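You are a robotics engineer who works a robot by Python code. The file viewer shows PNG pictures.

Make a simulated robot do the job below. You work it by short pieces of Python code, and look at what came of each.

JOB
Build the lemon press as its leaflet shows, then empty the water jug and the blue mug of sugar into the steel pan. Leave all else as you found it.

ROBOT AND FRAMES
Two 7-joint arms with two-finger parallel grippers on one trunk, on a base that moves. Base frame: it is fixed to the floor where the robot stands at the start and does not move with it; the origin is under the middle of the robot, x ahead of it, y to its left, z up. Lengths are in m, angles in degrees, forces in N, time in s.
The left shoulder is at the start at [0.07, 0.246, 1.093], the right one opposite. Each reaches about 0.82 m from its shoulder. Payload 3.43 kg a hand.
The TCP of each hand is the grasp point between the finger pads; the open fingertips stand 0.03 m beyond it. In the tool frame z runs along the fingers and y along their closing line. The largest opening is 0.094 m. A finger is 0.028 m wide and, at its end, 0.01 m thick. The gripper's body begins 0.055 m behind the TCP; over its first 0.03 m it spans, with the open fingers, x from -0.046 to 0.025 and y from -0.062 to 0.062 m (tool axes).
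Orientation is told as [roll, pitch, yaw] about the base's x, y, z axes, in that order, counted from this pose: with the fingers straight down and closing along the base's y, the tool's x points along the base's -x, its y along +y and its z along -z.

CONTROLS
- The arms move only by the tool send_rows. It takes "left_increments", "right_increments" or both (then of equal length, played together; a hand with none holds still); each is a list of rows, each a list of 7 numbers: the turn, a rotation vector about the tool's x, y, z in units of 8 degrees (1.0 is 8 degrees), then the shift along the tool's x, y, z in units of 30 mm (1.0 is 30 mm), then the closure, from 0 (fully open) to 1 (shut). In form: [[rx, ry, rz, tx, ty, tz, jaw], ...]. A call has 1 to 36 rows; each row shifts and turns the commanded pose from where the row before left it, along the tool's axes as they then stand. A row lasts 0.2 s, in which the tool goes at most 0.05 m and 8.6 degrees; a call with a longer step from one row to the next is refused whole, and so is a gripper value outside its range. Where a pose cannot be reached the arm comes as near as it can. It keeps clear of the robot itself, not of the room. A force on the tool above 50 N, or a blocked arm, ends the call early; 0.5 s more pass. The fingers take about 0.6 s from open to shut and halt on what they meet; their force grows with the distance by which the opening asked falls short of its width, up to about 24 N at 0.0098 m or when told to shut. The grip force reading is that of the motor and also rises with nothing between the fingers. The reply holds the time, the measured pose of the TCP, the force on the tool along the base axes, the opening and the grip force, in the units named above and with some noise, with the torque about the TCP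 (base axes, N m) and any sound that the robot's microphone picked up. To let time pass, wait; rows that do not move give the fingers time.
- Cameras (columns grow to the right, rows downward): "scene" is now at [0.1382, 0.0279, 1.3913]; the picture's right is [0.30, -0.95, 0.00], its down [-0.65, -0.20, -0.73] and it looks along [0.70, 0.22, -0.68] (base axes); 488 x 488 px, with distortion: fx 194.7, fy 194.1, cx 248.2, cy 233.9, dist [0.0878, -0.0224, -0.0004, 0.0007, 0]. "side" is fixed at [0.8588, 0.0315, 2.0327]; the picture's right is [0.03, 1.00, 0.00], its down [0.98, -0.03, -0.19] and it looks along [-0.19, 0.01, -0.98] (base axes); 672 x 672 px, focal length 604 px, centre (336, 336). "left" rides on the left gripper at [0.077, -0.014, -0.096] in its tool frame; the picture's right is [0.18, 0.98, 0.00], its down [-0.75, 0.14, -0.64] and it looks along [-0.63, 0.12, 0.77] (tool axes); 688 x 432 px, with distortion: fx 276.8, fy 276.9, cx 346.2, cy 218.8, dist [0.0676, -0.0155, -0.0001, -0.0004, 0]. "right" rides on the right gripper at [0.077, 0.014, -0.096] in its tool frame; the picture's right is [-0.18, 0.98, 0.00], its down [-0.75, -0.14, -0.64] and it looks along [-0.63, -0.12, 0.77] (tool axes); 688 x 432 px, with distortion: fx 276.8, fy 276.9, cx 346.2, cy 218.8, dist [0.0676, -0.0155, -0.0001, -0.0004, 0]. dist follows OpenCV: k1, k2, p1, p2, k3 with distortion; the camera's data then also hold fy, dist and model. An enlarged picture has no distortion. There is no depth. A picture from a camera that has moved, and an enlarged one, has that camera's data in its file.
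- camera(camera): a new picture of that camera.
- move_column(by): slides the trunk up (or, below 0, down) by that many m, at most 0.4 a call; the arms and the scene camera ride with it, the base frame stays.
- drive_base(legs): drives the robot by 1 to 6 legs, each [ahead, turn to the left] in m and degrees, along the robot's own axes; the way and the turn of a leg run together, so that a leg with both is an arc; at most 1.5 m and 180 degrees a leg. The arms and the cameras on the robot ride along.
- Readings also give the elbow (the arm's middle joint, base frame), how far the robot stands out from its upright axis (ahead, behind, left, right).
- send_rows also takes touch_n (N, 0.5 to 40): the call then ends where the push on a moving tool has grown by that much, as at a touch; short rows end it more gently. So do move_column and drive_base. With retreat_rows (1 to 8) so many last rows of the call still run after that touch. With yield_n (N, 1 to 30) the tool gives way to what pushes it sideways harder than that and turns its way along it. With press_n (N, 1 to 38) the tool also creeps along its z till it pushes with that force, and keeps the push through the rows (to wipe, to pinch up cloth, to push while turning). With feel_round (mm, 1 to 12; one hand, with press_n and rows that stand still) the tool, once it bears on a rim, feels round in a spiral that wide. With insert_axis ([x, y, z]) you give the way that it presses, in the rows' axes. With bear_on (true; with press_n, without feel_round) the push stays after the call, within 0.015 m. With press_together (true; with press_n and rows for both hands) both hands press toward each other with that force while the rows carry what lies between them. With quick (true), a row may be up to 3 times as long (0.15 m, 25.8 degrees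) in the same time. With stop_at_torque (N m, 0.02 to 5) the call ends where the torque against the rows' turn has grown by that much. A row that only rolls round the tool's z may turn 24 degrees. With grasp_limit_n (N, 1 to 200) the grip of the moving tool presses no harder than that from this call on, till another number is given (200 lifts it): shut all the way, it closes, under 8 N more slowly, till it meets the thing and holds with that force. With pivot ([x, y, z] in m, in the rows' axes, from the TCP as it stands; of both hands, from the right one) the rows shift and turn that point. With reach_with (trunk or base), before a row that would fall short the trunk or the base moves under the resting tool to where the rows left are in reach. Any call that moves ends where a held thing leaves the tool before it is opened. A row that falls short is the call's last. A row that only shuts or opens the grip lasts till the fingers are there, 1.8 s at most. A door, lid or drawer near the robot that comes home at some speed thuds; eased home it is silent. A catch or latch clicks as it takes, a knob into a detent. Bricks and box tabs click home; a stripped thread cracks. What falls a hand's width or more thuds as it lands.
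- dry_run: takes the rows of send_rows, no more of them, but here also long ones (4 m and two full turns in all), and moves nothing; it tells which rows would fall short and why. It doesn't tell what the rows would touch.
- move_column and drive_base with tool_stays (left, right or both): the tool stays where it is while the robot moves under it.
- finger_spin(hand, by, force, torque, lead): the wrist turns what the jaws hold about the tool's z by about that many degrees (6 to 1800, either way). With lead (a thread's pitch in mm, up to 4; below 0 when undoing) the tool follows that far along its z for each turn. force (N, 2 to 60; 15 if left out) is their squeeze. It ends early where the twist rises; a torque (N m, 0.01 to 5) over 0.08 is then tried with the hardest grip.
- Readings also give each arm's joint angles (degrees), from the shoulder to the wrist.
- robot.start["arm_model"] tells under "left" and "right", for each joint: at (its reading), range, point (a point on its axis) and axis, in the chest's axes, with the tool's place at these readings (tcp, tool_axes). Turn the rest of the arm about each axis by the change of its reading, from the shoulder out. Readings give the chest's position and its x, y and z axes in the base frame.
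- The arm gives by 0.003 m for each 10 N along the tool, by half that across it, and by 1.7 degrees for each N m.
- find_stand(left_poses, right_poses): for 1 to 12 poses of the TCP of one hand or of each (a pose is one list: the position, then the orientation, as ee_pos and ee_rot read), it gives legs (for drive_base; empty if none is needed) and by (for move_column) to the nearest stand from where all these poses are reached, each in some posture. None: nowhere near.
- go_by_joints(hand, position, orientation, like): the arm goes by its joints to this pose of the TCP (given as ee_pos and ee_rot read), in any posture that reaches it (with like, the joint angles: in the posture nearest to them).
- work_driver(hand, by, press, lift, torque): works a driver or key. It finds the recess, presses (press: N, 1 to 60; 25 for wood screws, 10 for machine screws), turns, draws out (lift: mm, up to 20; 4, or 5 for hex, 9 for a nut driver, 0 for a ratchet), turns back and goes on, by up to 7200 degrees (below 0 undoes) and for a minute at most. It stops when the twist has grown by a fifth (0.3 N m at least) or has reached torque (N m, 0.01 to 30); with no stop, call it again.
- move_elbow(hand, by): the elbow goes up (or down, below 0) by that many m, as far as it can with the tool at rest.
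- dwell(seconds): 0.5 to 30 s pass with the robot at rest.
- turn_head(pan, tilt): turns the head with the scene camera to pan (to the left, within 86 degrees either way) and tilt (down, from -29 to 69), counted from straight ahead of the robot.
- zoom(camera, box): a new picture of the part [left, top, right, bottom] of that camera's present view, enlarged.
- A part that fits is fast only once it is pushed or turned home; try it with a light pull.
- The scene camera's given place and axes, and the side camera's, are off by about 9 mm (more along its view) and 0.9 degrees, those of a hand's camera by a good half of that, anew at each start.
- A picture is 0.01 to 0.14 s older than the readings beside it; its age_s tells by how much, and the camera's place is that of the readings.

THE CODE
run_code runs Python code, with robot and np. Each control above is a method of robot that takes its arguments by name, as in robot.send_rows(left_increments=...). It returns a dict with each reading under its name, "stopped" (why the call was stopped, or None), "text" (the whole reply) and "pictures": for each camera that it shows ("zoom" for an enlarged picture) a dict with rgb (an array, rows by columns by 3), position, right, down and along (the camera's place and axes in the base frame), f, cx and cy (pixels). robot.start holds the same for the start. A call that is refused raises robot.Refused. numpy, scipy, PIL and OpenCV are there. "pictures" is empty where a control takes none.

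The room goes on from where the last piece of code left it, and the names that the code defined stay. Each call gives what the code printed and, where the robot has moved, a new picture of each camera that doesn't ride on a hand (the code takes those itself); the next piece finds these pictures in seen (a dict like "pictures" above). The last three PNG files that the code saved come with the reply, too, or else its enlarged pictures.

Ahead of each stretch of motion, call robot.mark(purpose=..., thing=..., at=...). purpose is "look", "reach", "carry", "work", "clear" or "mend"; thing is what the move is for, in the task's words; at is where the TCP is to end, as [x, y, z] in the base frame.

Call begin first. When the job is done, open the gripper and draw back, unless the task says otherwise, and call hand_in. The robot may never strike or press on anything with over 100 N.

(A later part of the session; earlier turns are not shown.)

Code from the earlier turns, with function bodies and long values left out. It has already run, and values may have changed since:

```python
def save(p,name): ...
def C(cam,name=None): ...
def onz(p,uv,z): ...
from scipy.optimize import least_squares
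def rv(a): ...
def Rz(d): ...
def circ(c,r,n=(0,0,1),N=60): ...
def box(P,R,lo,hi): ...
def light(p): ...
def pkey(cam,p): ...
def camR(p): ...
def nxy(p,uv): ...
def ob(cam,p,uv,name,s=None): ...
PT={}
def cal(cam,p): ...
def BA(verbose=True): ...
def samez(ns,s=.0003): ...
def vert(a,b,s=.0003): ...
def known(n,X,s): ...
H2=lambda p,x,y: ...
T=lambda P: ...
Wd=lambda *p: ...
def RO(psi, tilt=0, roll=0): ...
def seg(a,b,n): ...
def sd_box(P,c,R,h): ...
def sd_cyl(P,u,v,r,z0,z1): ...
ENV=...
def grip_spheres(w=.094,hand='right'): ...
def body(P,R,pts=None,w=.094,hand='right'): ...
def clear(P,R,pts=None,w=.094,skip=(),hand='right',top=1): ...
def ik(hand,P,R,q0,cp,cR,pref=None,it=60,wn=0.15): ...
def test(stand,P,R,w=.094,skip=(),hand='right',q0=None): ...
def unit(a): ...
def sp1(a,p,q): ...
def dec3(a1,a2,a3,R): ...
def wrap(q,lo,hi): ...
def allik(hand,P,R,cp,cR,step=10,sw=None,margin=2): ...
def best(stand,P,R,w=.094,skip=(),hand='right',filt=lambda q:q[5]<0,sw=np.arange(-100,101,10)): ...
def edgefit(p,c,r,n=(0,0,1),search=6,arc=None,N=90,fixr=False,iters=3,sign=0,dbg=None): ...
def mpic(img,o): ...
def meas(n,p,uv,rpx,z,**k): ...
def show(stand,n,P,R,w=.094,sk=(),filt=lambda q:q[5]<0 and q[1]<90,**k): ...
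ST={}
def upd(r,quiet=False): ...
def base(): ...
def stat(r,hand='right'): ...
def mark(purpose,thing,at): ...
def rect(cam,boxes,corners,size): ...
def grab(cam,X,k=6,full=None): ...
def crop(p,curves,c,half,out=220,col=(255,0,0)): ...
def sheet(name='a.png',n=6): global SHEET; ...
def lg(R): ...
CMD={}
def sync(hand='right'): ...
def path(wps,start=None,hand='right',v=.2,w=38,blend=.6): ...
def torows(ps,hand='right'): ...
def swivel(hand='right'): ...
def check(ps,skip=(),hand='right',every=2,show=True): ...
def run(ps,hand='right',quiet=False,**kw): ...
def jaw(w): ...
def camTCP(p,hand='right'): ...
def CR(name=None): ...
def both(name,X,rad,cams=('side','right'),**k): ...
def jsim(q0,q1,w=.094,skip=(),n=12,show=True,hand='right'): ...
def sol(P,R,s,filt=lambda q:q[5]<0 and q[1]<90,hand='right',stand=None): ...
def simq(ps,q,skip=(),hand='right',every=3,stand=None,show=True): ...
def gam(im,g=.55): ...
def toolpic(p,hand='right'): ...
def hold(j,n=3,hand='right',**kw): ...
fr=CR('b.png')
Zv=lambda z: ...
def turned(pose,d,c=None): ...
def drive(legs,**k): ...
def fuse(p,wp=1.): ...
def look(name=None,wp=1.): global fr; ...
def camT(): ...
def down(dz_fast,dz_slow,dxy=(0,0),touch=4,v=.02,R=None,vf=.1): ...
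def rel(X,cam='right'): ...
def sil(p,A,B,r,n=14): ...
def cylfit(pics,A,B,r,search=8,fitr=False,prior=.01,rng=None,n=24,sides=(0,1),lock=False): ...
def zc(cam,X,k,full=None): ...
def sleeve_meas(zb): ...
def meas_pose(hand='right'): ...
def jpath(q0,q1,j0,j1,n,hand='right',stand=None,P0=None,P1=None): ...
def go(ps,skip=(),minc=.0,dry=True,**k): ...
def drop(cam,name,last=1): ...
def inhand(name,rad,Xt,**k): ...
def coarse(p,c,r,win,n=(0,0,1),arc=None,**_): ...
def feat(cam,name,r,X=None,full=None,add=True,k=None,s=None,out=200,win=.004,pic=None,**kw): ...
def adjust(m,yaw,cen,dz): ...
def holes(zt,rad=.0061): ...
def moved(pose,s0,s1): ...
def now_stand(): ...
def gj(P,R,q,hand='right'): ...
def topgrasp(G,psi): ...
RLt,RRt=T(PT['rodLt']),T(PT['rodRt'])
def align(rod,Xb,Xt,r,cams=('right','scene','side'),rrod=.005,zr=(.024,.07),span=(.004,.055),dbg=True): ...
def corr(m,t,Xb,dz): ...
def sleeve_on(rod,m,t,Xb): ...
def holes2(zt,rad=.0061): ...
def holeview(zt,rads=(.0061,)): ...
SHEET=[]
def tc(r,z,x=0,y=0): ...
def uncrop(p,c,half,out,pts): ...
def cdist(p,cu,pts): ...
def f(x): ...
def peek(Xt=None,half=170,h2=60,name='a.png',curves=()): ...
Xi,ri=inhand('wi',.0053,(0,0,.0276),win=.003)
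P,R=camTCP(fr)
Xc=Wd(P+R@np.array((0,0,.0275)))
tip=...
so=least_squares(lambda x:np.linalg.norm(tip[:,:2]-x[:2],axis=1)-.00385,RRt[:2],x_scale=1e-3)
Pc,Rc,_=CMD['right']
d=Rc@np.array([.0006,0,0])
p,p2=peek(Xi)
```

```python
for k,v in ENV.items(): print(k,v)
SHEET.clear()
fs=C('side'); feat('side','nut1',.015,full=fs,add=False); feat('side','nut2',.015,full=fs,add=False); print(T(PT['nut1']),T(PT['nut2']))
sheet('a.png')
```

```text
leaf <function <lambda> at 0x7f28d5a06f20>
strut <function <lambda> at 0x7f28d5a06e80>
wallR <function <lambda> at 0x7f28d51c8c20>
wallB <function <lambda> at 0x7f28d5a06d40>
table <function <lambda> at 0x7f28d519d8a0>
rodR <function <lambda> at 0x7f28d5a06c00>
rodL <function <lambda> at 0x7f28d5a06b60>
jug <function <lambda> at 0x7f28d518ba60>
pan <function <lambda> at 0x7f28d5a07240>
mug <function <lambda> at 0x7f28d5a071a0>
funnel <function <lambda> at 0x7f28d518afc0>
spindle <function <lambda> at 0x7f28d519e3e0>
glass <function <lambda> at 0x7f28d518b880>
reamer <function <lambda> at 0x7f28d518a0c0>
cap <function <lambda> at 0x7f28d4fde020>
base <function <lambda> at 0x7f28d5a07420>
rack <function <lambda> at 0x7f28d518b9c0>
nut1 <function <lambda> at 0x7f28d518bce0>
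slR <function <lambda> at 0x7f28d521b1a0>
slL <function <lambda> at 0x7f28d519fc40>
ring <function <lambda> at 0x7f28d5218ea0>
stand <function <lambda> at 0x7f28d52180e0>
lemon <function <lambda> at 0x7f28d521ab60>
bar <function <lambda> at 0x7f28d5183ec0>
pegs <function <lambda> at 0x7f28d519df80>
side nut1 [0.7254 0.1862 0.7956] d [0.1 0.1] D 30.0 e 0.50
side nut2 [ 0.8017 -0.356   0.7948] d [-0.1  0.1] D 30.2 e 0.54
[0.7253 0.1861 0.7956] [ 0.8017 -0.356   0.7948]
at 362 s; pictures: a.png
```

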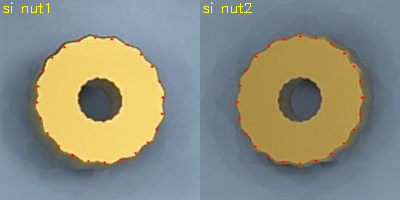

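```python
N1=T(PT['nut1']); N2=T(PT['nut2']); st=now_stand(); print(st)
sk=('nut1','table','funnel','glass','reamer','cap','lemon') 
for psi in range(0,360,20):
    P=np.array([N1[0],N1[1],.814]); r=best(st,P,RO(psi),.045,skip=('nut1','table'),filt=lambda q:q[5]<0 and q[1]<90,sw=[-40,-20,0,20])
    print(psi,[(x[1],x[0]) for x in r], r[1][2].astype(int) if len(r)>1 else '')
HUB=T(PT['hub']); CAPN=T(PT['capnut']); SP=T(PT['sp']); print(HUB,CAPN,SP)
for stand in [st,(.135,-.16,80,1.205),(.135,-.13,70,1.205),(.135,-.10,60,1.205),(.135,-.05,50,1.205)]:
    print(stand)
    show(stand,'nut2',np.array([N2[0],N2[1],.814]),RO(270),.045,('table',))
    show(stand,'hub',np.array([HUB[0],HUB[1],.814]),RO(180),.094,('table',))
    show(stand,'sp',np.array([SP[0],SP[1],.878]),RO(180),.045,('table','spindle'))
    show(stand,'rodR',np.array([RRt[0],RRt[1],1.06]),RO(180),.045,('table','bar','rodR'))
    show(stand,'boss',np.array([RRt[0],.145,1.10]),RO(180),.045,('table','bar','rodR'))
```

```text
(np.float64(0.13350485217307376), np.float64(-0.12674014536146677), 89.95, np.float64(1.2046))
0 [(-20, (0.018, 'ring', 'hand')), (0, (0.018, 'ring', 'hand')), (20, (0.018, 'ring', 'hand'))] [ 130   47  -32   95    6  -25 -139]
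20 [(-40, (0.012, 'bar', 'fore')), (0, (0.015, 'ring', 'hand')), (20, (0.015, 'ring', 'hand'))] [ 130   47  -32   95    6  -25 -159]
40 [(-40, (0.012, 'bar', 'fore')), (-20, (0.012, 'base', 'hand')), (20, (0.012, 'base', 'hand'))] [119  34 -37  95  52 -31 151]
60 [(-40, (0.008, 'base', 'hand')), (-20, (0.008, 'base', 'hand')), (0, (0.008, 'base', 'hand')), (20, (0.008, 'base', 'hand'))] [119  34 -37  95  52 -31 131]
80 [(-40, (0.008, 'base', 'hand')), (-20, (0.008, 'base', 'hand')), (0, (0.008, 'base', 'hand'))] [119  34 -37  95  52 -31 111]
100 [(-40, (0.008, 'base', 'hand')), (-20, (0.008, 'base', 'hand')), (0, (0.008, 'base', 'hand')), (20, (0.008, 'base', 'hand'))] [119  34 -37  95  52 -31  91]
120 [(-40, (0.008, 'base', 'hand')), (-20, (0.008, 'base', 'hand')), (0, (0.008, 'base', 'hand')), (20, (0.008, 'base', 'hand'))] [119  34 -37  95  52 -31  71]
140 [(-40, (0.012, 'bar', 'fore')), (-20, (0.012, 'base', 'hand')), (0, (0.012, 'base', 'hand')), (20, (0.012, 'base', 'hand'))] [119  34 -37  95  52 -31  51]
160 [(-40, (0.001, 'ring', 'hand')), (-20, (0.001, 'ring', 'hand')), (0, (0.001, 'ring', 'hand')), (20, (0.001, 'ring', 'hand'))] [119  34 -37  95  52 -31  31]
180 [(-40, (-0.008, 'funnel', 'hand')), (-20, (-0.008, 'funnel', 'hand')), (0, (-0.008, 'funnel', 'hand')), (20, (-0.008, 'funnel', 'hand'))] [119  34 -37  95  52 -31  11]
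200 [(-40, (-0.012, 'funnel', 'hand')), (-20, (-0.012, 'funnel', 'hand')), (0, (-0.012, 'funnel', 'hand')), (20, (-0.012, 'funnel', 'hand'))] [119  34 -37  95  52 -31  -9]
220 [(-40, (-0.012, 'funnel', 'hand')), (-20, (-0.012, 'funnel', 'hand')), (0, (-0.012, 'funnel', 'hand')), (20, (-0.012, 'funnel', 'hand'))] [119  34 -37  95  52 -31 -29]
240 [(-40, (-0.008, 'funnel', 'hand')), (-20, (-0.008, 'funnel', 'hand')), (0, (-0.008, 'funnel', 'hand')), (20, (-0.008, 'funnel', 'hand'))] [119  34 -37  95  52 -31 -49]
260 [(-40, (0.008, 'base', 'hand')), (-20, (0.008, 'base', 'hand')), (0, (0.008, 'base', 'hand')), (20, (0.008, 'base', 'hand'))] [119  34 -37  95  52 -31 -69]
280 [(-40, (0.008, 'base', 'hand')), (-20, (0.008, 'base', 'hand')), (0, (0.008, 'base', 'hand')), (20, (0.008, 'base', 'hand'))] [119  34 -37  95  52 -31 -89]
300 [(-40, (0.008, 'base', 'hand')), (-20, (0.008, 'base', 'hand')), (0, (0.008, 'base', 'hand')), (20, (0.008, 'base', 'hand'))] [ 119   34  -37   95   52  -31 -109]
320 [(-40, (0.012, 'bar', 'fore')), (-20, (0.012, 'base', 'hand')), (0, (0.012, 'base', 'hand')), (20, (0.012, 'base', 'hand'))] [ 119   34  -37   95   52  -31 -129]
340 [(-40, (0.012, 'bar', 'fore')), (-20, (0.019, 'base', 'hand')), (0, (0.019, 'base', 'hand')), (20, (0.019, 'base', 'hand'))] [ 119   34  -37   95   52  -31 -149]
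[ 0.9114 -0.4053  0.7907] [ 0.8235 -0.6615  0.799 ] [0.8375 0.1984 0.8878]
(np.float64(0.13350485217307376), np.float64(-0.12674014536146677), 89.95, np.float64(1.2046))
   nut2 (0.008, 'leaf', 'fore') -70 [ -15   84   43   67  104  -73 -138] ok [] []
   hub none
   sp (0.045, 'stand', 'hand') 0 [132  53 -36  72  13 -49  42] ok [-100] [80]
   rodR (0.027, 'slR', 'hand') -20 [162  -7 -68 140  43 -50  14] ok [-100] [-20]
   boss (0.051, 'rodL', 'hand') -20 [163  -9 -57 129  41 -60  35] ok [-100] [-20]
(0.135, -0.16, 80, 1.205)
   nut2 (0.016, 'strut', 'hand') -40 [ 144   75  -90   82   75  -49 -142] ok [-70] [-40]
   hub (0.021, 'leaf', 'fore') -30 [-57  78 120  26  53 -71 -15] ok [-60] [-30]
   sp (0.045, 'stand', 'hand') 0 [114  41 -16  58  15 -57  52] ok [-100] [100]
   rodR (0.027, 'slR', 'hand') -20 [162 -10 -45 133  43 -51  29] ok [-30] [-20]
   boss (0.051, 'rodL', 'hand') -10 [166  -2 -33 119  28 -59  56] ok [-30] [100]
(0.135, -0.13, 70, 1.205)
   nut2 (0.016, 'strut', 'hand') -20 [ 158   69  -86   85   46  -37 -131] ok [-70] [-20]
   hub (0.035, 'leaf', 'fore') -20 [ -4  88  75  34  41 -66 -15] ok [-70] [-20]
   sp (0.045, 'stand', 'hand') 0 [108  31 -10  55  16 -60  54] ok [-100] [100]
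   rodR (0.027, 'slR', 'hand') -10 [168  -5 -30 131  28 -48  43] ok [-30] [100]
   boss (0.051, 'rodL', 'hand') 0 [168   4 -17 117  16 -59  68] ok [-30] [100]
(0.135, -0.1, 60, 1.205)
   nut2 (0.016, 'strut', 'hand') 0 [ 167   67  -76   84    8  -32 -107] ok [-70] [0]
   hub (0.032, 'leaf', 'fore') 0 [ 78  85  12  33  18 -65  -7] ok [-70] [20]
   sp (0.045, 'stand', 'hand') 0 [103  21  -5  47  17 -64  56] ok [-100] [100]
   rodR (0.027, 'slR', 'hand') -10 [167  -6 -19 128  28 -49  44] ok [-20] [90]
   boss (0.051, 'rodL', 'hand') 0 [164   2  -7 113  16 -60  69] ok [-20] [100]
(0.135, -0.05, 50, 1.205)
   nut2 (0.016, 'strut', 'hand') 0 [ 145   65  -52   80    9  -35 -106] ok [-60] [10]
   hub none
   sp (0.045, 'stand', 'hand') 0 [100  13  -2  43  18 -67  55] ok [-100] [100]
   rodR (0.027, 'slR', 'hand') -10 [167  -7 -12 127  28 -49  42] ok [-20] [100]
   boss (0.051, 'rodL', 'hand') 0 [164   0   0 112  16 -60  67] ok [-20] [100]
at 362 s; pictures: none, as the robot has not moved
```

```python
for k in ('funnel','glass','reamer','cap','lemon'): pass
Pc=CMD['right'][0].copy()
ps=path([(Pc+Zv(.045),None,jaw(.03),.1),((0.70,0.13,1.10),RO(200),jaw(.04)),((0.74,0.186,1.02),RO(260),jaw(.042)),((0.732,0.186,0.92),RO(295),None),((N1[0],N1[1],0.850),RO(300),None,.1)],v=.2,w=40,start=[Pc,CMD['right'][1],jaw(.03)])
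q=simq(ps,ST['right_joint angles'],skip=('nut1','table','rodR','bar'),every=2)
simq(ps[5:],simq(ps[:5],ST['right_joint angles'],show=False),skip=('nut1','table'),show=False)
print(robot.dry_run(right_increments=torows(ps[:36]))['text'])
```

```text
1 [0.618 0.062 1.068] [156 -11 -71 140  51 -56  49] e0.000 sw-27 (0.032, 'slR', 'hand')
   3 [0.623 0.067 1.094] [157 -13 -73 138  49 -61  50] e0.000 sw-27 (0.056, 'slR', 'hand')
   5 [0.641 0.081 1.1  ] [159 -10 -71 133  46 -62  42] e0.000 sw-24 (0.062, 'slR', 'hand')
   7 [0.662 0.099 1.1  ] [160  -5 -68 127  43 -61  31] e0.000 sw-21 (0.067, 'slR', 'hand')
   9 [0.683 0.116 1.1  ] [161   1 -66 121  39 -61  20] e0.000 sw-18 (0.082, 'slR', 'hand')
   11 [0.701 0.133 1.093] [161   6 -63 116  34 -60   9] e0.000 sw-14 (0.088, 'cap', 'hand')
   13 [0.712 0.147 1.075] [161  11 -60 113  30 -57  -3] e0.000 sw-11 (0.08, 'cap', 'hand')
   15 [0.723 0.162 1.055] [161  17 -57 110  24 -54 -15] e0.000 sw-7 (0.071, 'cap', 'hand')
   17 [0.733 0.176 1.034] [160  22 -54 106  19 -52 -26] e0.000 sw-3 (0.066, 'cap', 'hand')
   19 [0.738 0.185 1.004] [159  28 -51 104  12 -48 -38] e0.000 sw0 (0.062, 'cap', 'hand')
   21 [0.735 0.186 0.961] [157  35 -48 104   4 -42 -51] e0.000 sw4 (0.046, 'funnel', 'hand')
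   23 [0.732 0.186 0.918] [154  41 -44 103  -3 -36 -60] e0.000 sw6 (0.036, 'funnel', 'hand')
   25 [0.728 0.186 0.879] [148  45 -40 101  -7 -31 -64] e0.000 sw7 (0.024, 'funnel', 'hand')
   27 [0.726 0.186 0.854] [144  48 -37  99  -9 -29 -65] e0.000 sw7 (0.016, 'funnel', 'hand')
   28 [0.725 0.186 0.85 ] [143  48 -37  99  -9 -28 -65] e0.000 sw7 (0.015, 'ring', 'hand')
worst (0.015, 'ring', 'hand', 28) rows 29 maxerr 0.000 maxdq 6
worst (0.008, 'bar', 'hand', 0) rows 5 maxerr 0.000 maxdq 3
worst (0.015, 'ring', 'hand', 23) rows 24 maxerr 0.000 maxdq 6
every row is in reach
at 362 s; pictures: scene, side
```

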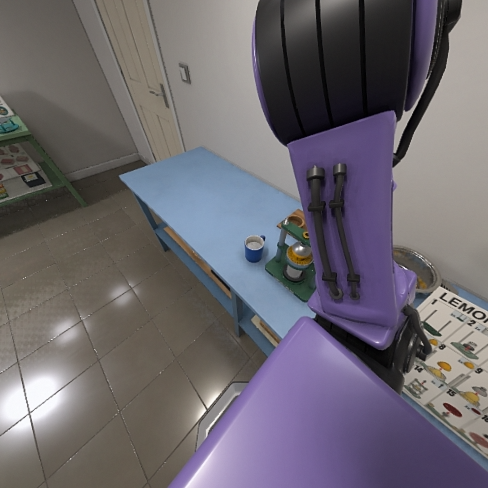

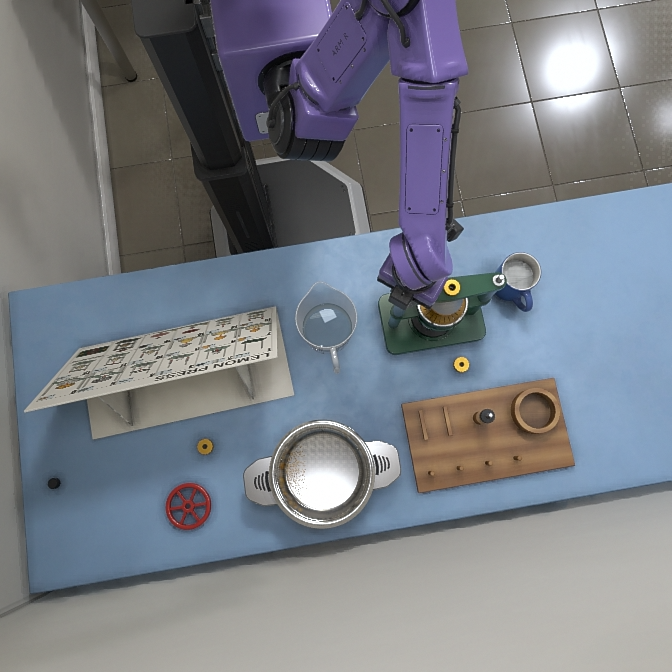

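```python
mark('clear','second washer',Pc+Zv(.045))
hold(jaw(.030),2,quiet=True)
mark('reach','first thumb nut',(N1[0],N1[1],.814))
ps=path([(Pc+Zv(.045),None,jaw(.03),.1),((0.70,0.125,1.10),RO(205),jaw(.04)),((0.742,0.180,1.02),RO(275),jaw(.044)),((0.734,0.186,0.92),RO(320),None),((N1[0],N1[1],0.850),RO(330),None,.1)],v=.2,w=41)
r=go(ps,skip=('nut1','table','rodR','bar'))
look('a.png'); print(camTCP(fr)[0]); SHEET.clear()
for z in (.7956,.797):
    feat('right','n1',.015,X=Wd([N1[0],N1[1],z]),full=fr,add=False,win=.003,out=300)
    feat('right','n1i',.0052,X=Wd([N1[0],N1[1],z]),full=fr,add=False,win=.003,out=300)
feat('side','wR',.0098,X=Wd([RRt[0],RRt[1],1.027]),full=C('side'),add=False,win=.002,out=300)
sheet('b.png')
```

```text
worst (0.018, 'ring', 'hand', 30) rows 31 maxerr 0.000 maxdq 6
t 369.5 stop: None | P [0.7245 0.1885 0.8492] zax [-0.004  0.    -1.   ] psi 330.4 F [ 0.2 -0.5 -0.5] w 0.0433 g 0.1 q [142  48 -36  98  -8 -29 -97] base [ 0.134 -0.127  1.204] 90.0
    {'stopped': None, 'text': "clock: 369.5\nleft_ee_pos: [-0.439, 0.0801, 1.1081]\nleft_ee_rot: [0.0, 0.0, 97.7]\nleft_force: [-0.4, -0.4, 0.7]\nleft_wrist_torque: [-0.03, -0.01, 0.0]\nleft_width: 0.0939\nleft_grip_force: 0.0\nleft_joint angles: [153.2, -1.2, -67.5, 116.7, 48.7, -67.2, -64.1]\nleft_elbow: [-0.1421, 0.0669, 1.4591]\nright_ee_pos: [0.6949, 0.2827, 0.8489]\nright_ee_rot: [0.1, -0.2, 157.9]\nright_force: [0.3, -0.5, -0.5]\nright_wrist_torque: [0.0, -0.01, 0.01]\nright_width: 0.0433\nright_grip_force: 0.1\nright_joint angles: [142.0, 48.1, -36.3, 98.1, -7.5, -28.6, -96.7]\nright_elbow: [0.5888, 0.1517, 1.3317]\nright joints allow a turn about the tool's z of: [320.0, -110.0]\ntrunk travel left (down, up): [-0.784, 0.056]\nrobot x, y, heading: [0.1503, -0.1084, 97.5]\nstands out: [0.374, 0.272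, 0.62, 0.678]\nchest position: [0.1492, -0.108, 1.2045]\nchest axes: [[-0.1323, 0.9912, -0.0001], [-0.9912, -0.1323, 0.0001], [0.0001, 0.0002, 1.0]]\nhead pan, tilt: [-45.0, 48.0]", 'clock': 369.5, 'left_ee_pos': [-0.439, 0.0801, 1.1081], 'left_ee_rot': [0.0, 0.0, 97.7], 'left_force': [-0.4, -0.4, 0.7], 'left_wrist_torque': [-0.03, -0.01, 0.0], 'left_width': 0.0939, 'left_grip_force': 0.0, 'left_joint angles': [153.2, -1.2, -67.5, 116.7, 48.7, -67.2, -64.1], 'left_elbow': [-0.1421, 0.0669, 1.4591], 'right_ee_pos': [0.6949, 0.2827, 0.8489], 'right_ee_rot': [0.1, -0.2, 157.9], 'right_force': [0.3, -0.5, -0.5], 'right_wrist_torque': [0.0, -0.01, 0.01], 'right_width': 0.0433, 'right_grip_force': 0.1, 'right_joint angles': [142.0, 48.1, -36.3, 98.1, -7.5, -28.6, -96.7], 'right_elbow': [0.5888, 0.1517, 1.3317], "right joints allow a turn about the tool's z of": [320.0, -110.0], 'trunk travel left (down, up)': [-0.784, 0.056], 'robot x, y, heading': [0.1503, -0.1084, 97.5], 'stands out': [0.374, 0.272, 0.62, 0.678], 'chest position': [0.1492, -0.108, 1.2045], 'chest axes': [[-0.1323, 0.9912, -0.0001], [-0.9912, -0.1323, 0.0001], [0.0001, 0.0002, 1.0]], 'head pan, tilt': [-45.0, 48.0]}
    err mm [-0.8  2.5 -0.8] deg 0.42 swivel 7
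cam-cmd [-3.1  0.2 -1.2] [-0.06  0.23  0.4 ] meas-cmd [-0.8  2.5 -0.8] [0.01 0.22 0.35]
[0.7222 0.1863 0.8488]
right n1 [0.7239 0.184  0.7956] d [-1.4 -2.1] D 30.1 e 0.87
right n1i [0.7239 0.184  0.7956] d [-1.4 -2.1] D 10.7 e 0.68
right n1 [0.7246 0.1835 0.797 ] d [-0.7 -2.6] D 30.0 e 0.77
right n1i [0.7244 0.1835 0.797 ] d [-0.9 -2.6] D 10.5 e 0.72
side wR [0.6177 0.0632 1.027 ] d [ 0.2 -0.1] D 19.6 e 0.23
at 370 s; pictures: scene, side, a.png, b.png
```

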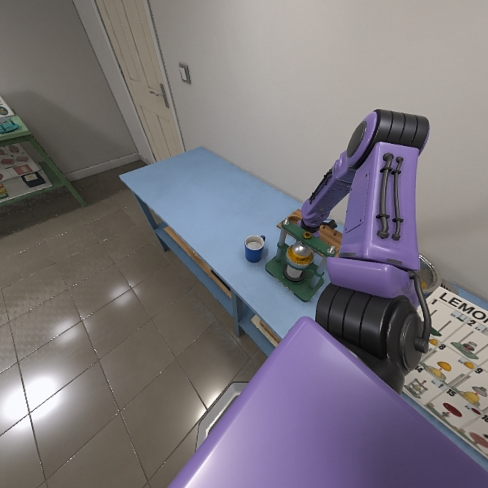

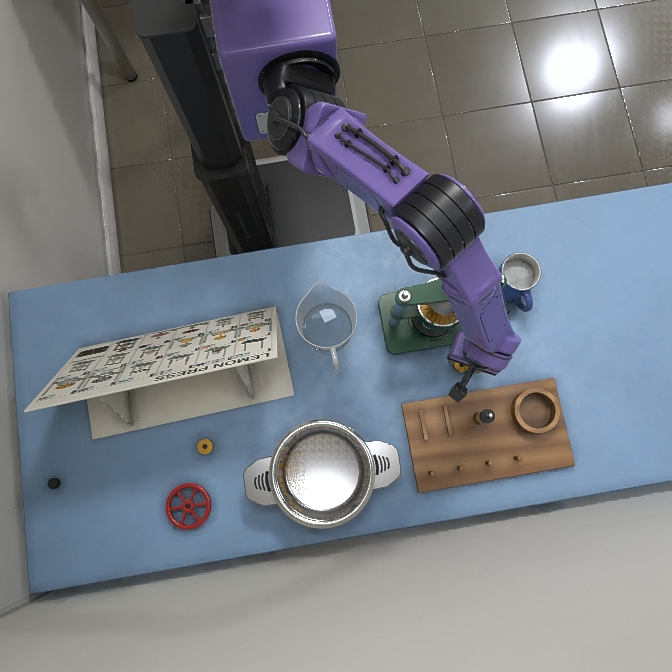

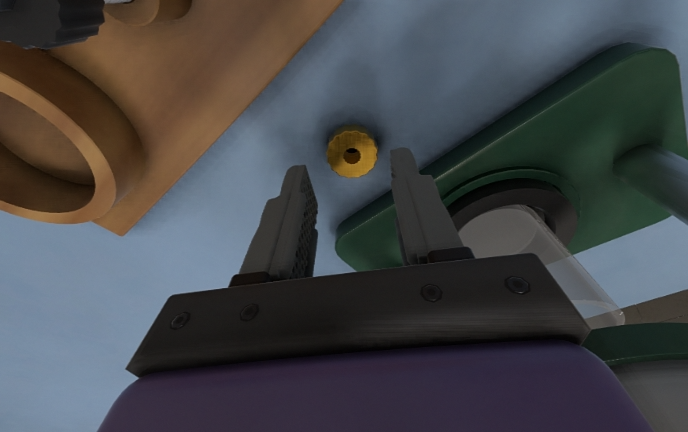

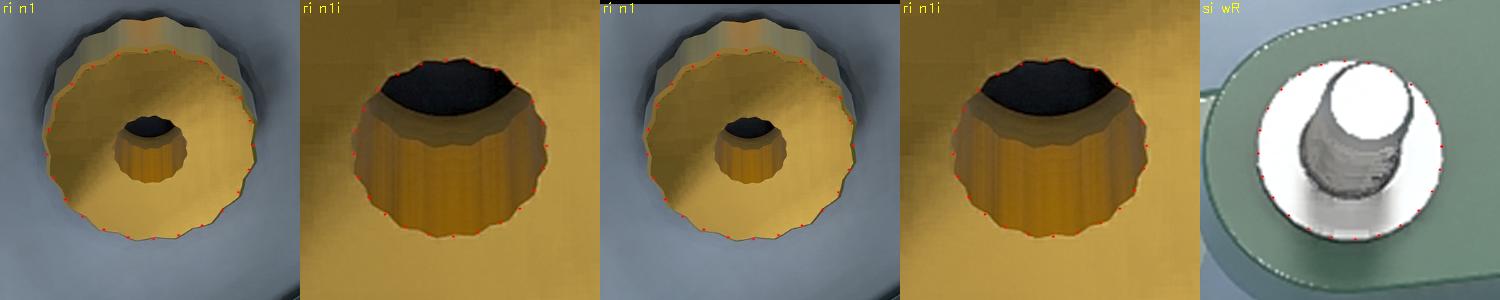

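```python
Pc=CMD['right'][0]+np.array([.002,-.0026,0]); Pc[2]=.8145
r=run(path([(Pc+Zv(.012),None,None),(Pc,None,None)],v=.05,blend=.3),quiet=True)
r=hold(1,1,grasp_limit_n=200,quiet=True); stat(r)
look('a.png'); print(camTCP(fr)[0]); SHEET.clear()
zt=camTCP(fr)[0][2]-.797
Xn,rn=inhand('n1i',.0052,(0,0,zt),win=.003,out=300); print(Xn,rn)
Xn2,rn=inhand('n1',.015,(0,0,zt),win=.003,out=300); print(Xn2,rn)
sheet('b.png')
P0=CMD['right'][0].copy()
ps=path([(P0+Zv(.03),None,None,.1),((0.735,0.19,0.95),None,None),((0.73,0.20,1.08),None,None),((0.67,0.22,1.11),None,None),((RLt[0]+.005,RLt[1],1.105),None,None),((RLt[0],RLt[1],1.082),None,None,.06)],v=.2)
q=simq(ps,ST['right_joint angles'],skip=('nut1','table'),every=2)
```

```text
t 371.7 stop: None | P [0.7265 0.1856 0.814 ] zax [-0.004  0.    -1.   ] psi 330.3 F [-0.3  0.3 -0.1] w 0.0306 g 24.1 q [135  52 -31  94  -9 -26 -97] base [ 0.134 -0.127  1.204] 90.0
    {'stopped': None, 'text': "clock: 371.7\nleft_ee_pos: [-0.4391, 0.08, 1.1081]\nleft_ee_rot: [0.0, 0.0, 97.7]\nleft_force: [-0.4, -0.9, -0.5]\nleft_mean force: [0.05, -0.2, -0.31]\nleft_wrist_torque: [0.01, -0.02, -0.02]\nleft_width: 0.0939\nleft_grip_force: 0.1\nleft_joint angles: [153.1, -1.2, -67.5, 116.7, 48.7, -67.2, -64.1]\nleft_elbow: [-0.1421, 0.0669, 1.4591]\nright_ee_pos: [0.6973, 0.28, 0.8137]\nright_ee_rot: [0.1, -0.2, 157.8]\nright_force: [-0.3, 0.3, -0.1]\nright_mean force: [-0.1, 0.02, -0.01]\nright_wrist_torque: [-0.01, -0.01, 0.0]\nright_width: 0.0306\nright_grip_force: 24.1\nright_joint angles: [135.0, 52.0, -31.4, 94.4, -9.3, -26.0, -97.0]\nright_elbow: [0.6042, 0.1569, 1.3029]\nright joints allow a turn about the tool's z of: [320.0, -110.0]\ntrunk travel left (down, up): [-0.784, 0.056]\nrobot x, y, heading: [0.1503, -0.1084, 97.5]\nstands out: [0.371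, 0.272, 0.621, 0.68]\nchest position: [0.1491, -0.1082, 1.2045]\nchest axes: [[-0.1323, 0.9912, 0.0], [-0.9912, -0.1323, 0.0], [0.0, 0.0, 1.0]]\nhead pan, tilt: [-45.0, 48.0]", 'clock': 371.7, 'left_ee_pos': [-0.4391, 0.08, 1.1081], 'left_ee_rot': [0.0, 0.0, 97.7], 'left_force': [-0.4, -0.9, -0.5], 'left_mean force': [0.05, -0.2, -0.31], 'left_wrist_torque': [0.01, -0.02, -0.02], 'left_width': 0.0939, 'left_grip_force': 0.1, 'left_joint angles': [153.1, -1.2, -67.5, 116.7, 48.7, -67.2, -64.1], 'left_elbow': [-0.1421, 0.0669, 1.4591], 'right_ee_pos': [0.6973, 0.28, 0.8137], 'right_ee_rot': [0.1, -0.2, 157.8], 'right_force': [-0.3, 0.3, -0.1], 'right_mean force': [-0.1, 0.02, -0.01], 'right_wrist_torque': [-0.01, -0.01, 0.0], 'right_width': 0.0306, 'right_grip_force': 24.1, 'right_joint angles': [135.0, 52.0, -31.4, 94.4, -9.3, -26.0, -97.0], 'right_elbow': [0.6042, 0.1569, 1.3029], "right joints allow a turn about the tool's z of": [320.0, -110.0], 'trunk travel left (down, up)': [-0.784, 0.056], 'robot x, y, heading': [0.1503, -0.1084, 97.5], 'stands out': [0.371, 0.272, 0.621, 0.68], 'chest position': [0.1491, -0.1082, 1.2045], 'chest axes': [[-0.1323, 0.9912, 0.0], [-0.9912, -0.1323, 0.0], [0.0, 0.0, 1.0]], 'head pan, tilt': [-45.0, 48.0]}
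cam-cmd [-1.3  0.2  1.1] [0.02 0.02 0.14] meas-cmd [ 0.6  1.2 -0.5] [0.03 0.07 0.  ]
[0.7247 0.1846 0.8156]
right n1i [0.7245 0.1846 0.797 ] d [-0.1 -0.1] D 10.6 e 0.69
[-0.0001  0.0001  0.0186] 0.005301888998012629
right n1 [0.7246 0.1845 0.797 ] d [-0.  -0.1] D 30.2 e 0.64
[0.0001 0.0001 0.0186] 0.01508696172448656
   1 [0.726 0.185 0.829] [138  50 -34  96  -9 -27 -97] e0.000 sw7 (0.017, 'ring', 'hand')
   3 [0.729 0.187 0.881] [148  45 -40 100  -6 -32 -96] e0.000 sw7 (0.029, 'funnel', 'hand')
   5 [0.733 0.191 0.955] [159  38 -46 103  -2 -42 -95] e0.000 sw8 (0.052, 'bar', 'hand')
   7 [0.731 0.196 1.03 ] [166  30 -48 104   2 -53 -92] e0.000 sw9 (0.076, 'bar', 'hand')
   9 [0.703 0.208 1.088] [169  20 -47 106  10 -61 -90] e0.000 sw5 (0.065, 'bar', 'hand')
   11 [0.646 0.223 1.103] [169  11 -43 113  16 -61 -87] e0.000 sw0 (0.03, 'rodL', 'hand')
   13 [0.619 0.227 1.09 ] [168   9 -40 117  17 -57 -86] e0.000 sw-1 (0.014, 'rodL', 'hand')
   15 [0.617 0.227 1.082] [168   9 -39 117  16 -56 -87] e0.000 sw-1 (0.007, 'rodL', 'hand')
worst (0.007, 'rodL', 'hand', 15) rows 16 maxerr 0.000 maxdq 6
at 372 s; pictures: scene, side, a.png, b.png
```

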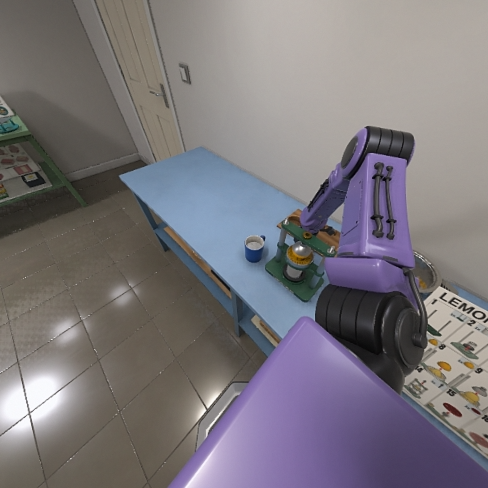

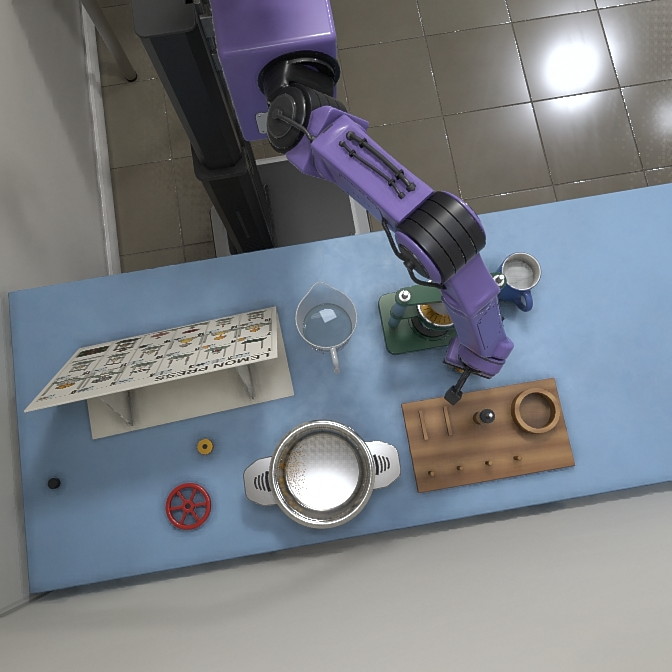

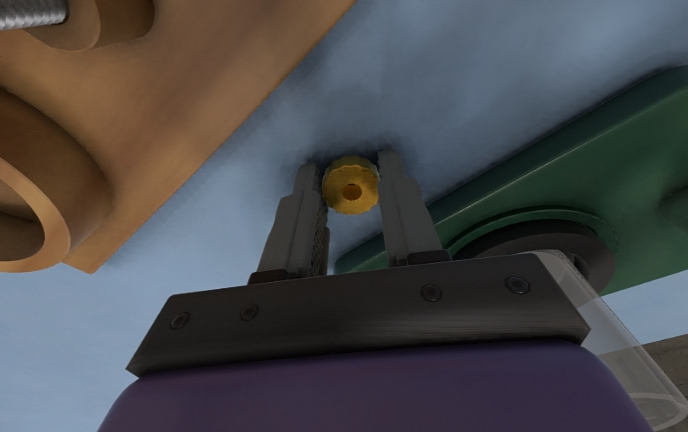

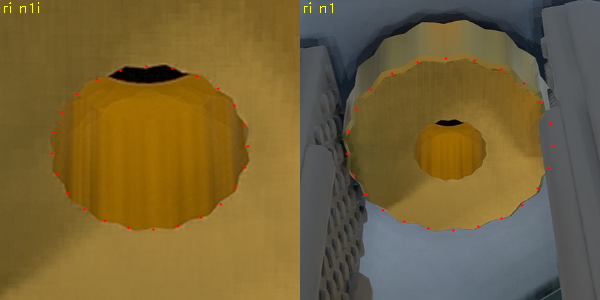

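```python
NB=.0342
mark('carry','first thumb nut',(RLt[0],RLt[1],RLt[2]+NB))
ps=path([(P0+Zv(.03),None,None,.1),((0.735,0.19,0.95),None,None),((0.725,0.205,1.075),None,None),((0.67,0.222,1.10),None,None),((RLt[0]+.005,RLt[1],1.10),None,None),((RLt[0],RLt[1],1.086),None,None,.05)],v=.2)
r=go(ps,skip=('nut1','table','rodL'),quiet=True)
print(ST['right_joint angles'],swivel(),ST["right joints allow a turn about the tool's z of"],ST['right_width'])
p,p2=peek((0,0,.033),half=260,h2=70)
```

```text
worst (0.017, 'ring', 'hand', 0) rows 15 maxerr 0.000 maxdq 6
[160.8, 0.5, -44.3, 117.0, 32.8, -58.5, -98.6] -13.1781466175487 [270.0, -90.0] 0.0305
cam-cmd [-1.8 -1.1  0.8] [-0.02  0.01  0.07] meas-cmd [ 0.3  0.5 -0.1] [ 0.01  0.04 -0.05]
camTCP [0.6156 0.226  1.0868]
at 375 s; pictures: scene, side, a.png
```

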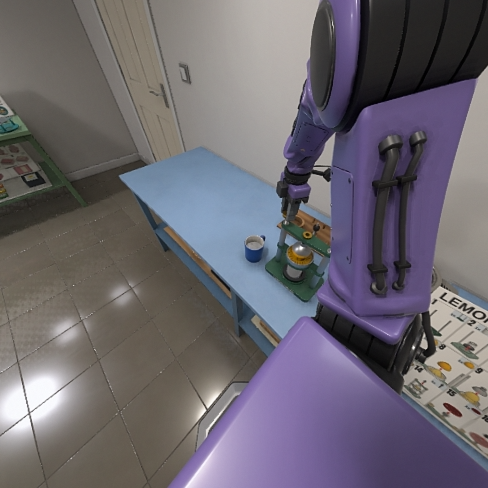

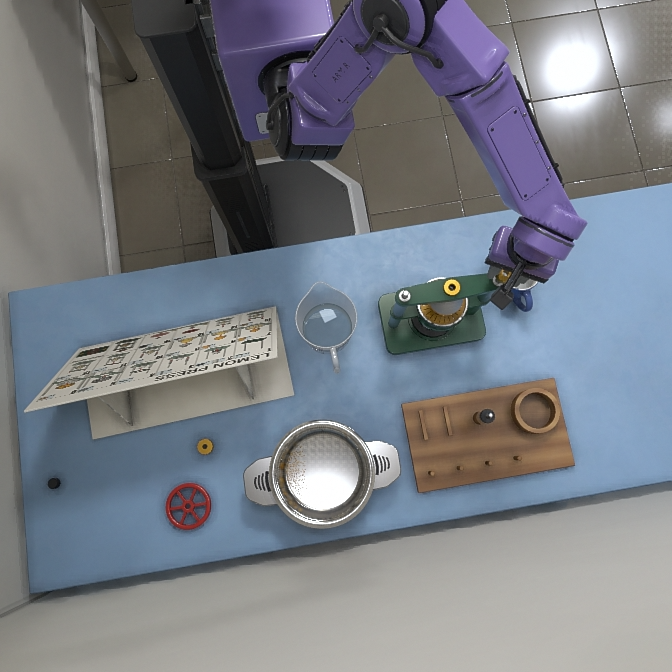

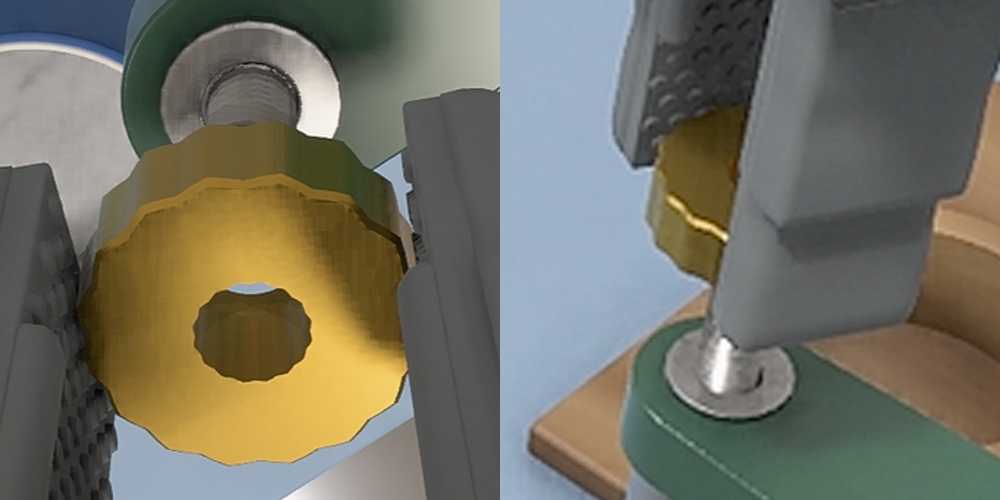

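```python
st={k for k in ST if not any(s in k for s in('stopped in','right_mean','allow'))}|{'text','stopped'}
st={k for k in st if k in robot.start or k in('text','stopped','clock','left_mean force')}
SHEET.clear(); Pq,Rq=camTCP(fr)
Xn,rn=inhand('n1',.015,(0,0,.0178),win=.003,out=300); print(Xn,rn, 'nut',Pq+Rq@np.array([Xn[0],Xn[1],NB]))
cw,rw=feat('right','wL',.0098,X=Wd([RLt[0],RLt[1],1.027]),full=fr,add=False,win=.003,out=300,arc=[(240,360),(0,60)],fixr=True)
o=cylfit([p],Wd(RLt-Zv(.012)),Wd(RLt-Zv(.018)),.005,search=9,lock=True,prior=.002); print(T(o[0]),o[2:])
cs=sil(p2,Wd(RLt),Wd(RLt-Zv(.018)),.005,6)
nb=Pq+Rq@np.array([0,0,.0178]); cu=[circ(Wd(nb),.015,N=30),circ(Wd(nb-Zv(.009)),.015,N=30),circ(Wd([.6177,.227,1.027]),.0098,N=20)]
SHEET.append(gam(crop(p2,cs+cu,Wd(RLt+Zv(.005)),55,300),.7))
sheet('a.png')
save(gam(crop(p2,cs+cu,Wd(RLt+Zv(.005)),55,800),.7),'b.png')
```

```text
right n1 [0.6161 0.2257 1.069 ] d [ 0.5 -0.3] D 30.0 e 0.95
[0.0006 0.     0.0178] 0.014995992286504176 nut [0.616  0.2256 1.0526]
right wL [0.6166 0.2246 1.027 ] d [-0.8 -2.5] D 19.6 e 0.24
[0.6179 0.2263 1.0342] (0.005, 0.6213720696840507, 26)
at 375 s; pictures: a.png, b.png
```

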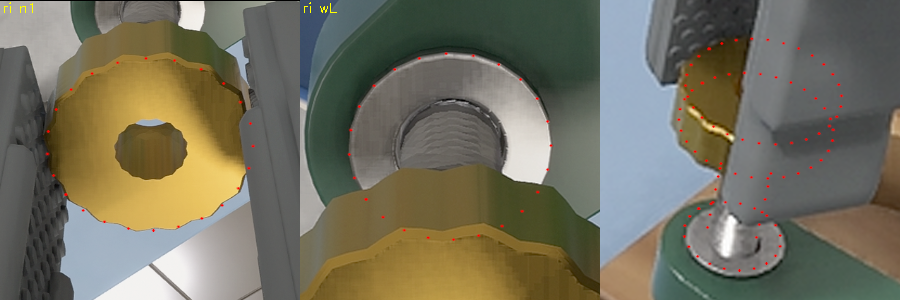

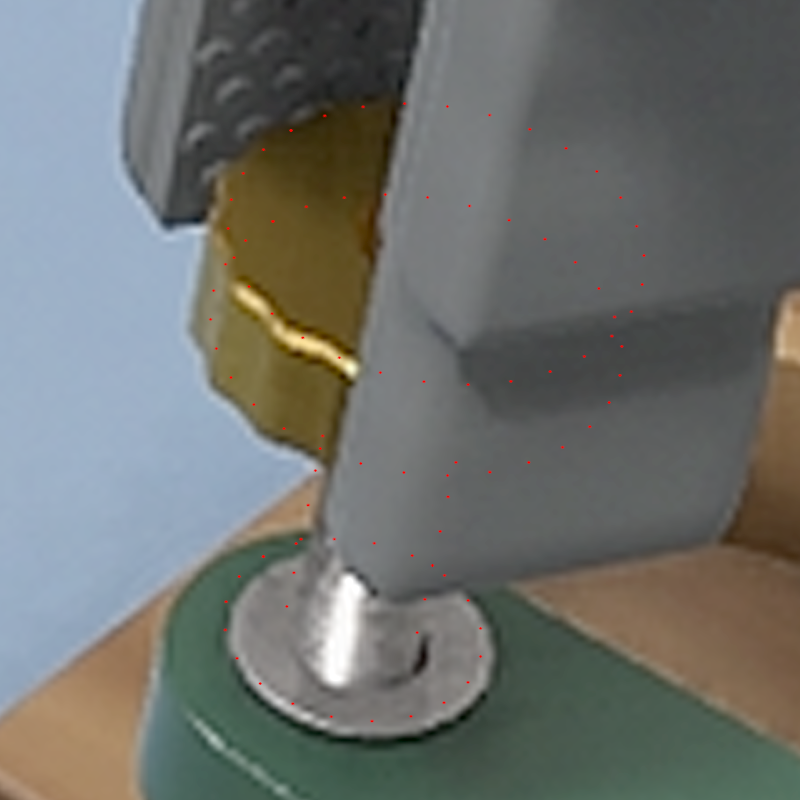

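```python
Pc=CMD['right'][0]+np.array([.0008,-.001,0])
r=run(path([(Pc-Zv(.003),None,None),(Pc-Zv(.018),None,None)],v=.012,blend=0),touch_n=4)
p,p2=peek((0,0,.033),half=260,h2=70)
print('nut bottom',CMD['right'][0][2]-NB)
```

```text
t 377.2 stop: None | P [0.6185 0.2275 1.0663] zax [-0.004  0.    -1.   ] psi 330.3 F [ 0.5 -1.1 -0.1] w 0.0305 g 24.0 q [ 159    2  -44  118   34  -55 -101] base [ 0.134 -0.127  1.203] 90.0
    {"right joints allow a turn about the tool's z of": [290.0, -90.0]}
    err mm [ 0.8  1.6 -1.9] deg 0.06 swivel -14
cam-cmd [-1.3 -0.5 -1.3] [-0.01 -0.02 -0.02] meas-cmd [ 0.8  1.6 -1.9] [ 0.02  0.02 -0.05]
camTCP [0.6165 0.2254 1.0669]
nut bottom 1.0329351315390123
at 377 s; pictures: scene, side, a.png
```

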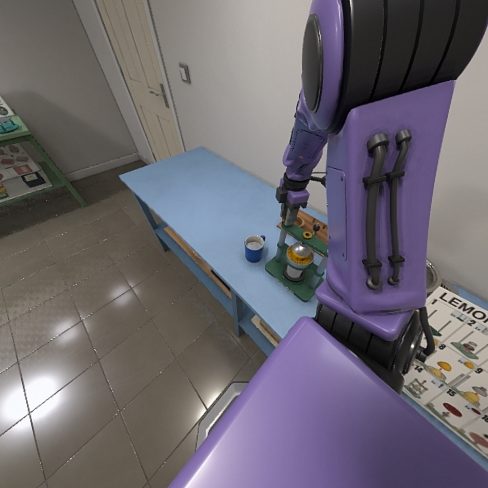

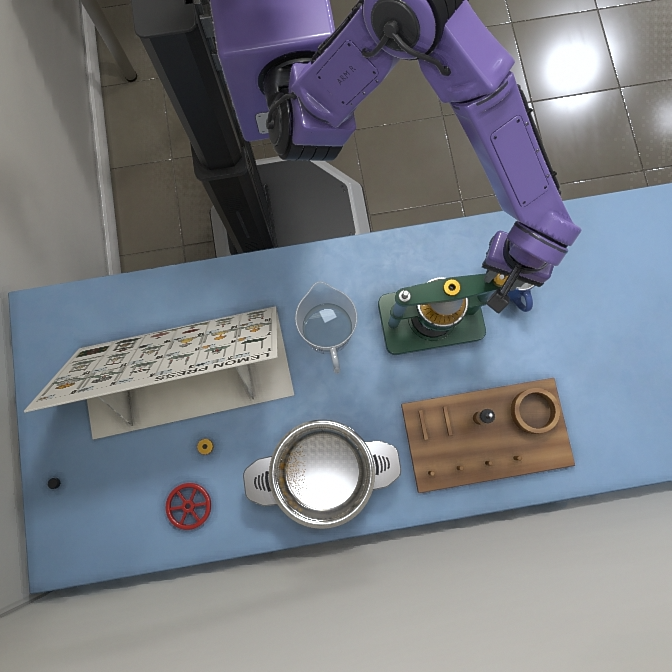

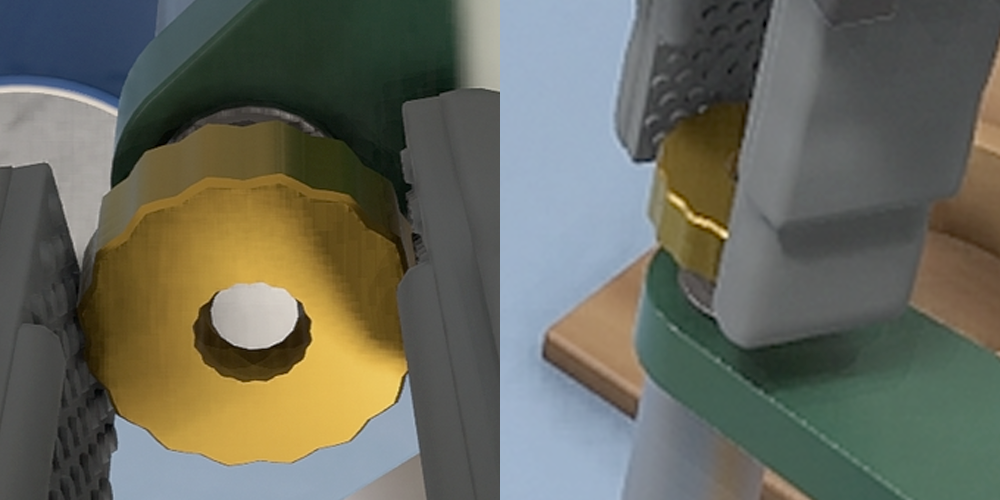

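```python
r=down(0,.010,touch=4,v=.01)
p,p2=peek((0,0,.033),half=260,h2=70)
print('nut bottom',CMD['right'][0][2]-NB)
```

```text
t 378.2 stop: stopped in row 2 (right hand): the force on the tool changed by as much as was asked; the commanded pose now lies on the row's line, as far along as the tool got | P [0.6177 0.2255 1.0663] zax [-0.004  0.    -1.   ] psi 330.3 F [ 0.1 -0.1 -0.6] w 0.0305 g 24.0 q [ 159    2  -44  118   33  -55 -101] base [ 0.134 -0.127  1.203] 90.0
    {"right joints allow a turn about the tool's z of": [290.0, -90.0], 'stopped in row 2 (right hand)': "the force on the tool changed by as much as was asked; the commanded pose now lies on the row's line, as far along as the tool got"}
    err mm [ 0.2 -0.8  9.2] deg 0.04 swivel -14
    resynced
cam-cmd [-1.  -1.  -0.2] [-0.14 -0.09  0.16] meas-cmd [0. 0. 0.] [0. 0. 0.]
camTCP [0.6168 0.2245 1.0661]
nut bottom 1.0320413444785461
at 378 s; pictures: scene, side, a.png
```

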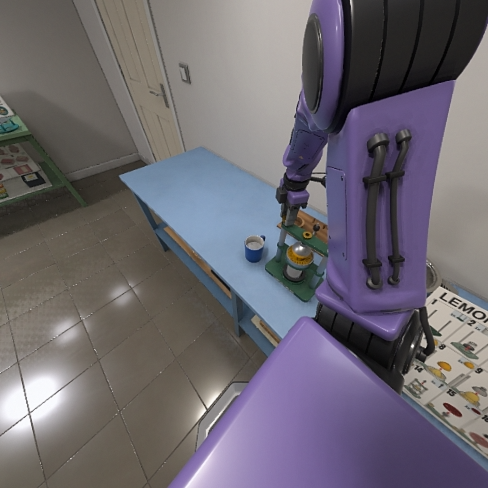

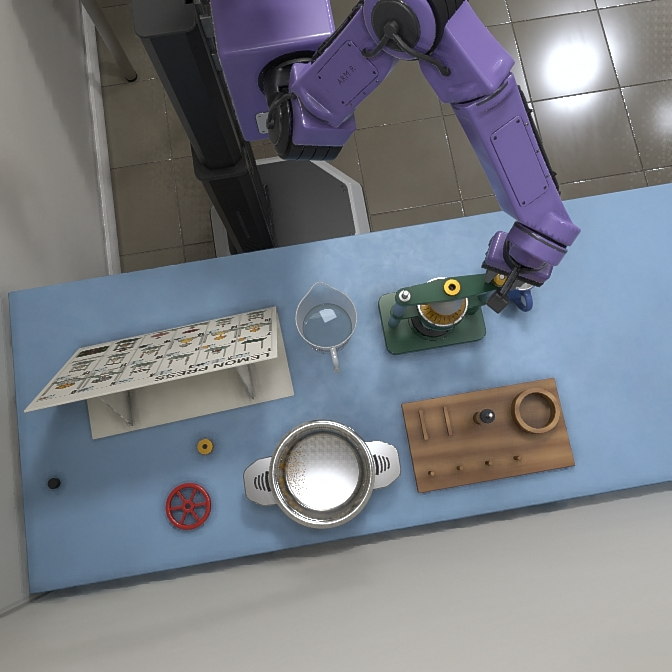

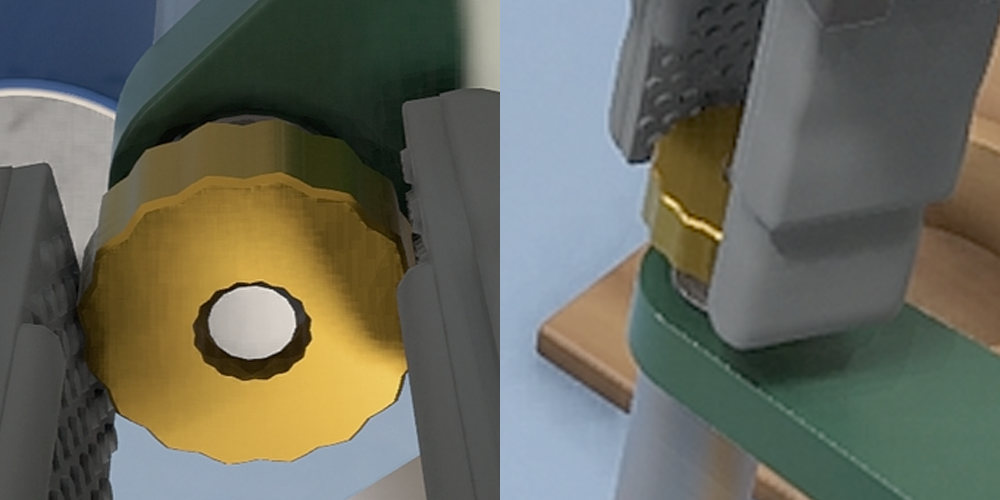

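```python
mark('work','first thumb nut',(RLt[0],RLt[1],1.061))
r=upd(robot.finger_spin(hand='right',by=540,force=15,lead=1.5,torque=.35),True); stat(r); sync(); CMD['right'][2]=jaw(ST['right_width'])
p,p2=peek((0,0,.033),half=260,h2=70)
```

```text
t 410.6 stop: None | P [0.6182 0.2274 1.0633] zax [ 0.005 -0.002 -1.   ] psi 151.8 F [-0.6 -0.4 -0.2] w 0.0477 g 0.0 q [149  -7 -50 118  52 -60  66] base [ 0.134 -0.127  1.203] 90.0
    {'right_mean force': [-0.01, -0.16, -0.28], 'fingers rolled': 540.0, 'strokes': 4}
cam-cmd [ 0.9 -0.5 -1.4] [-0.04  0.05  0.02] meas-cmd [0. 0. 0.] [0. 0. 0.]
camTCP [0.6191 0.2268 1.0619]
at 411 s; pictures: scene, side, a.png
```

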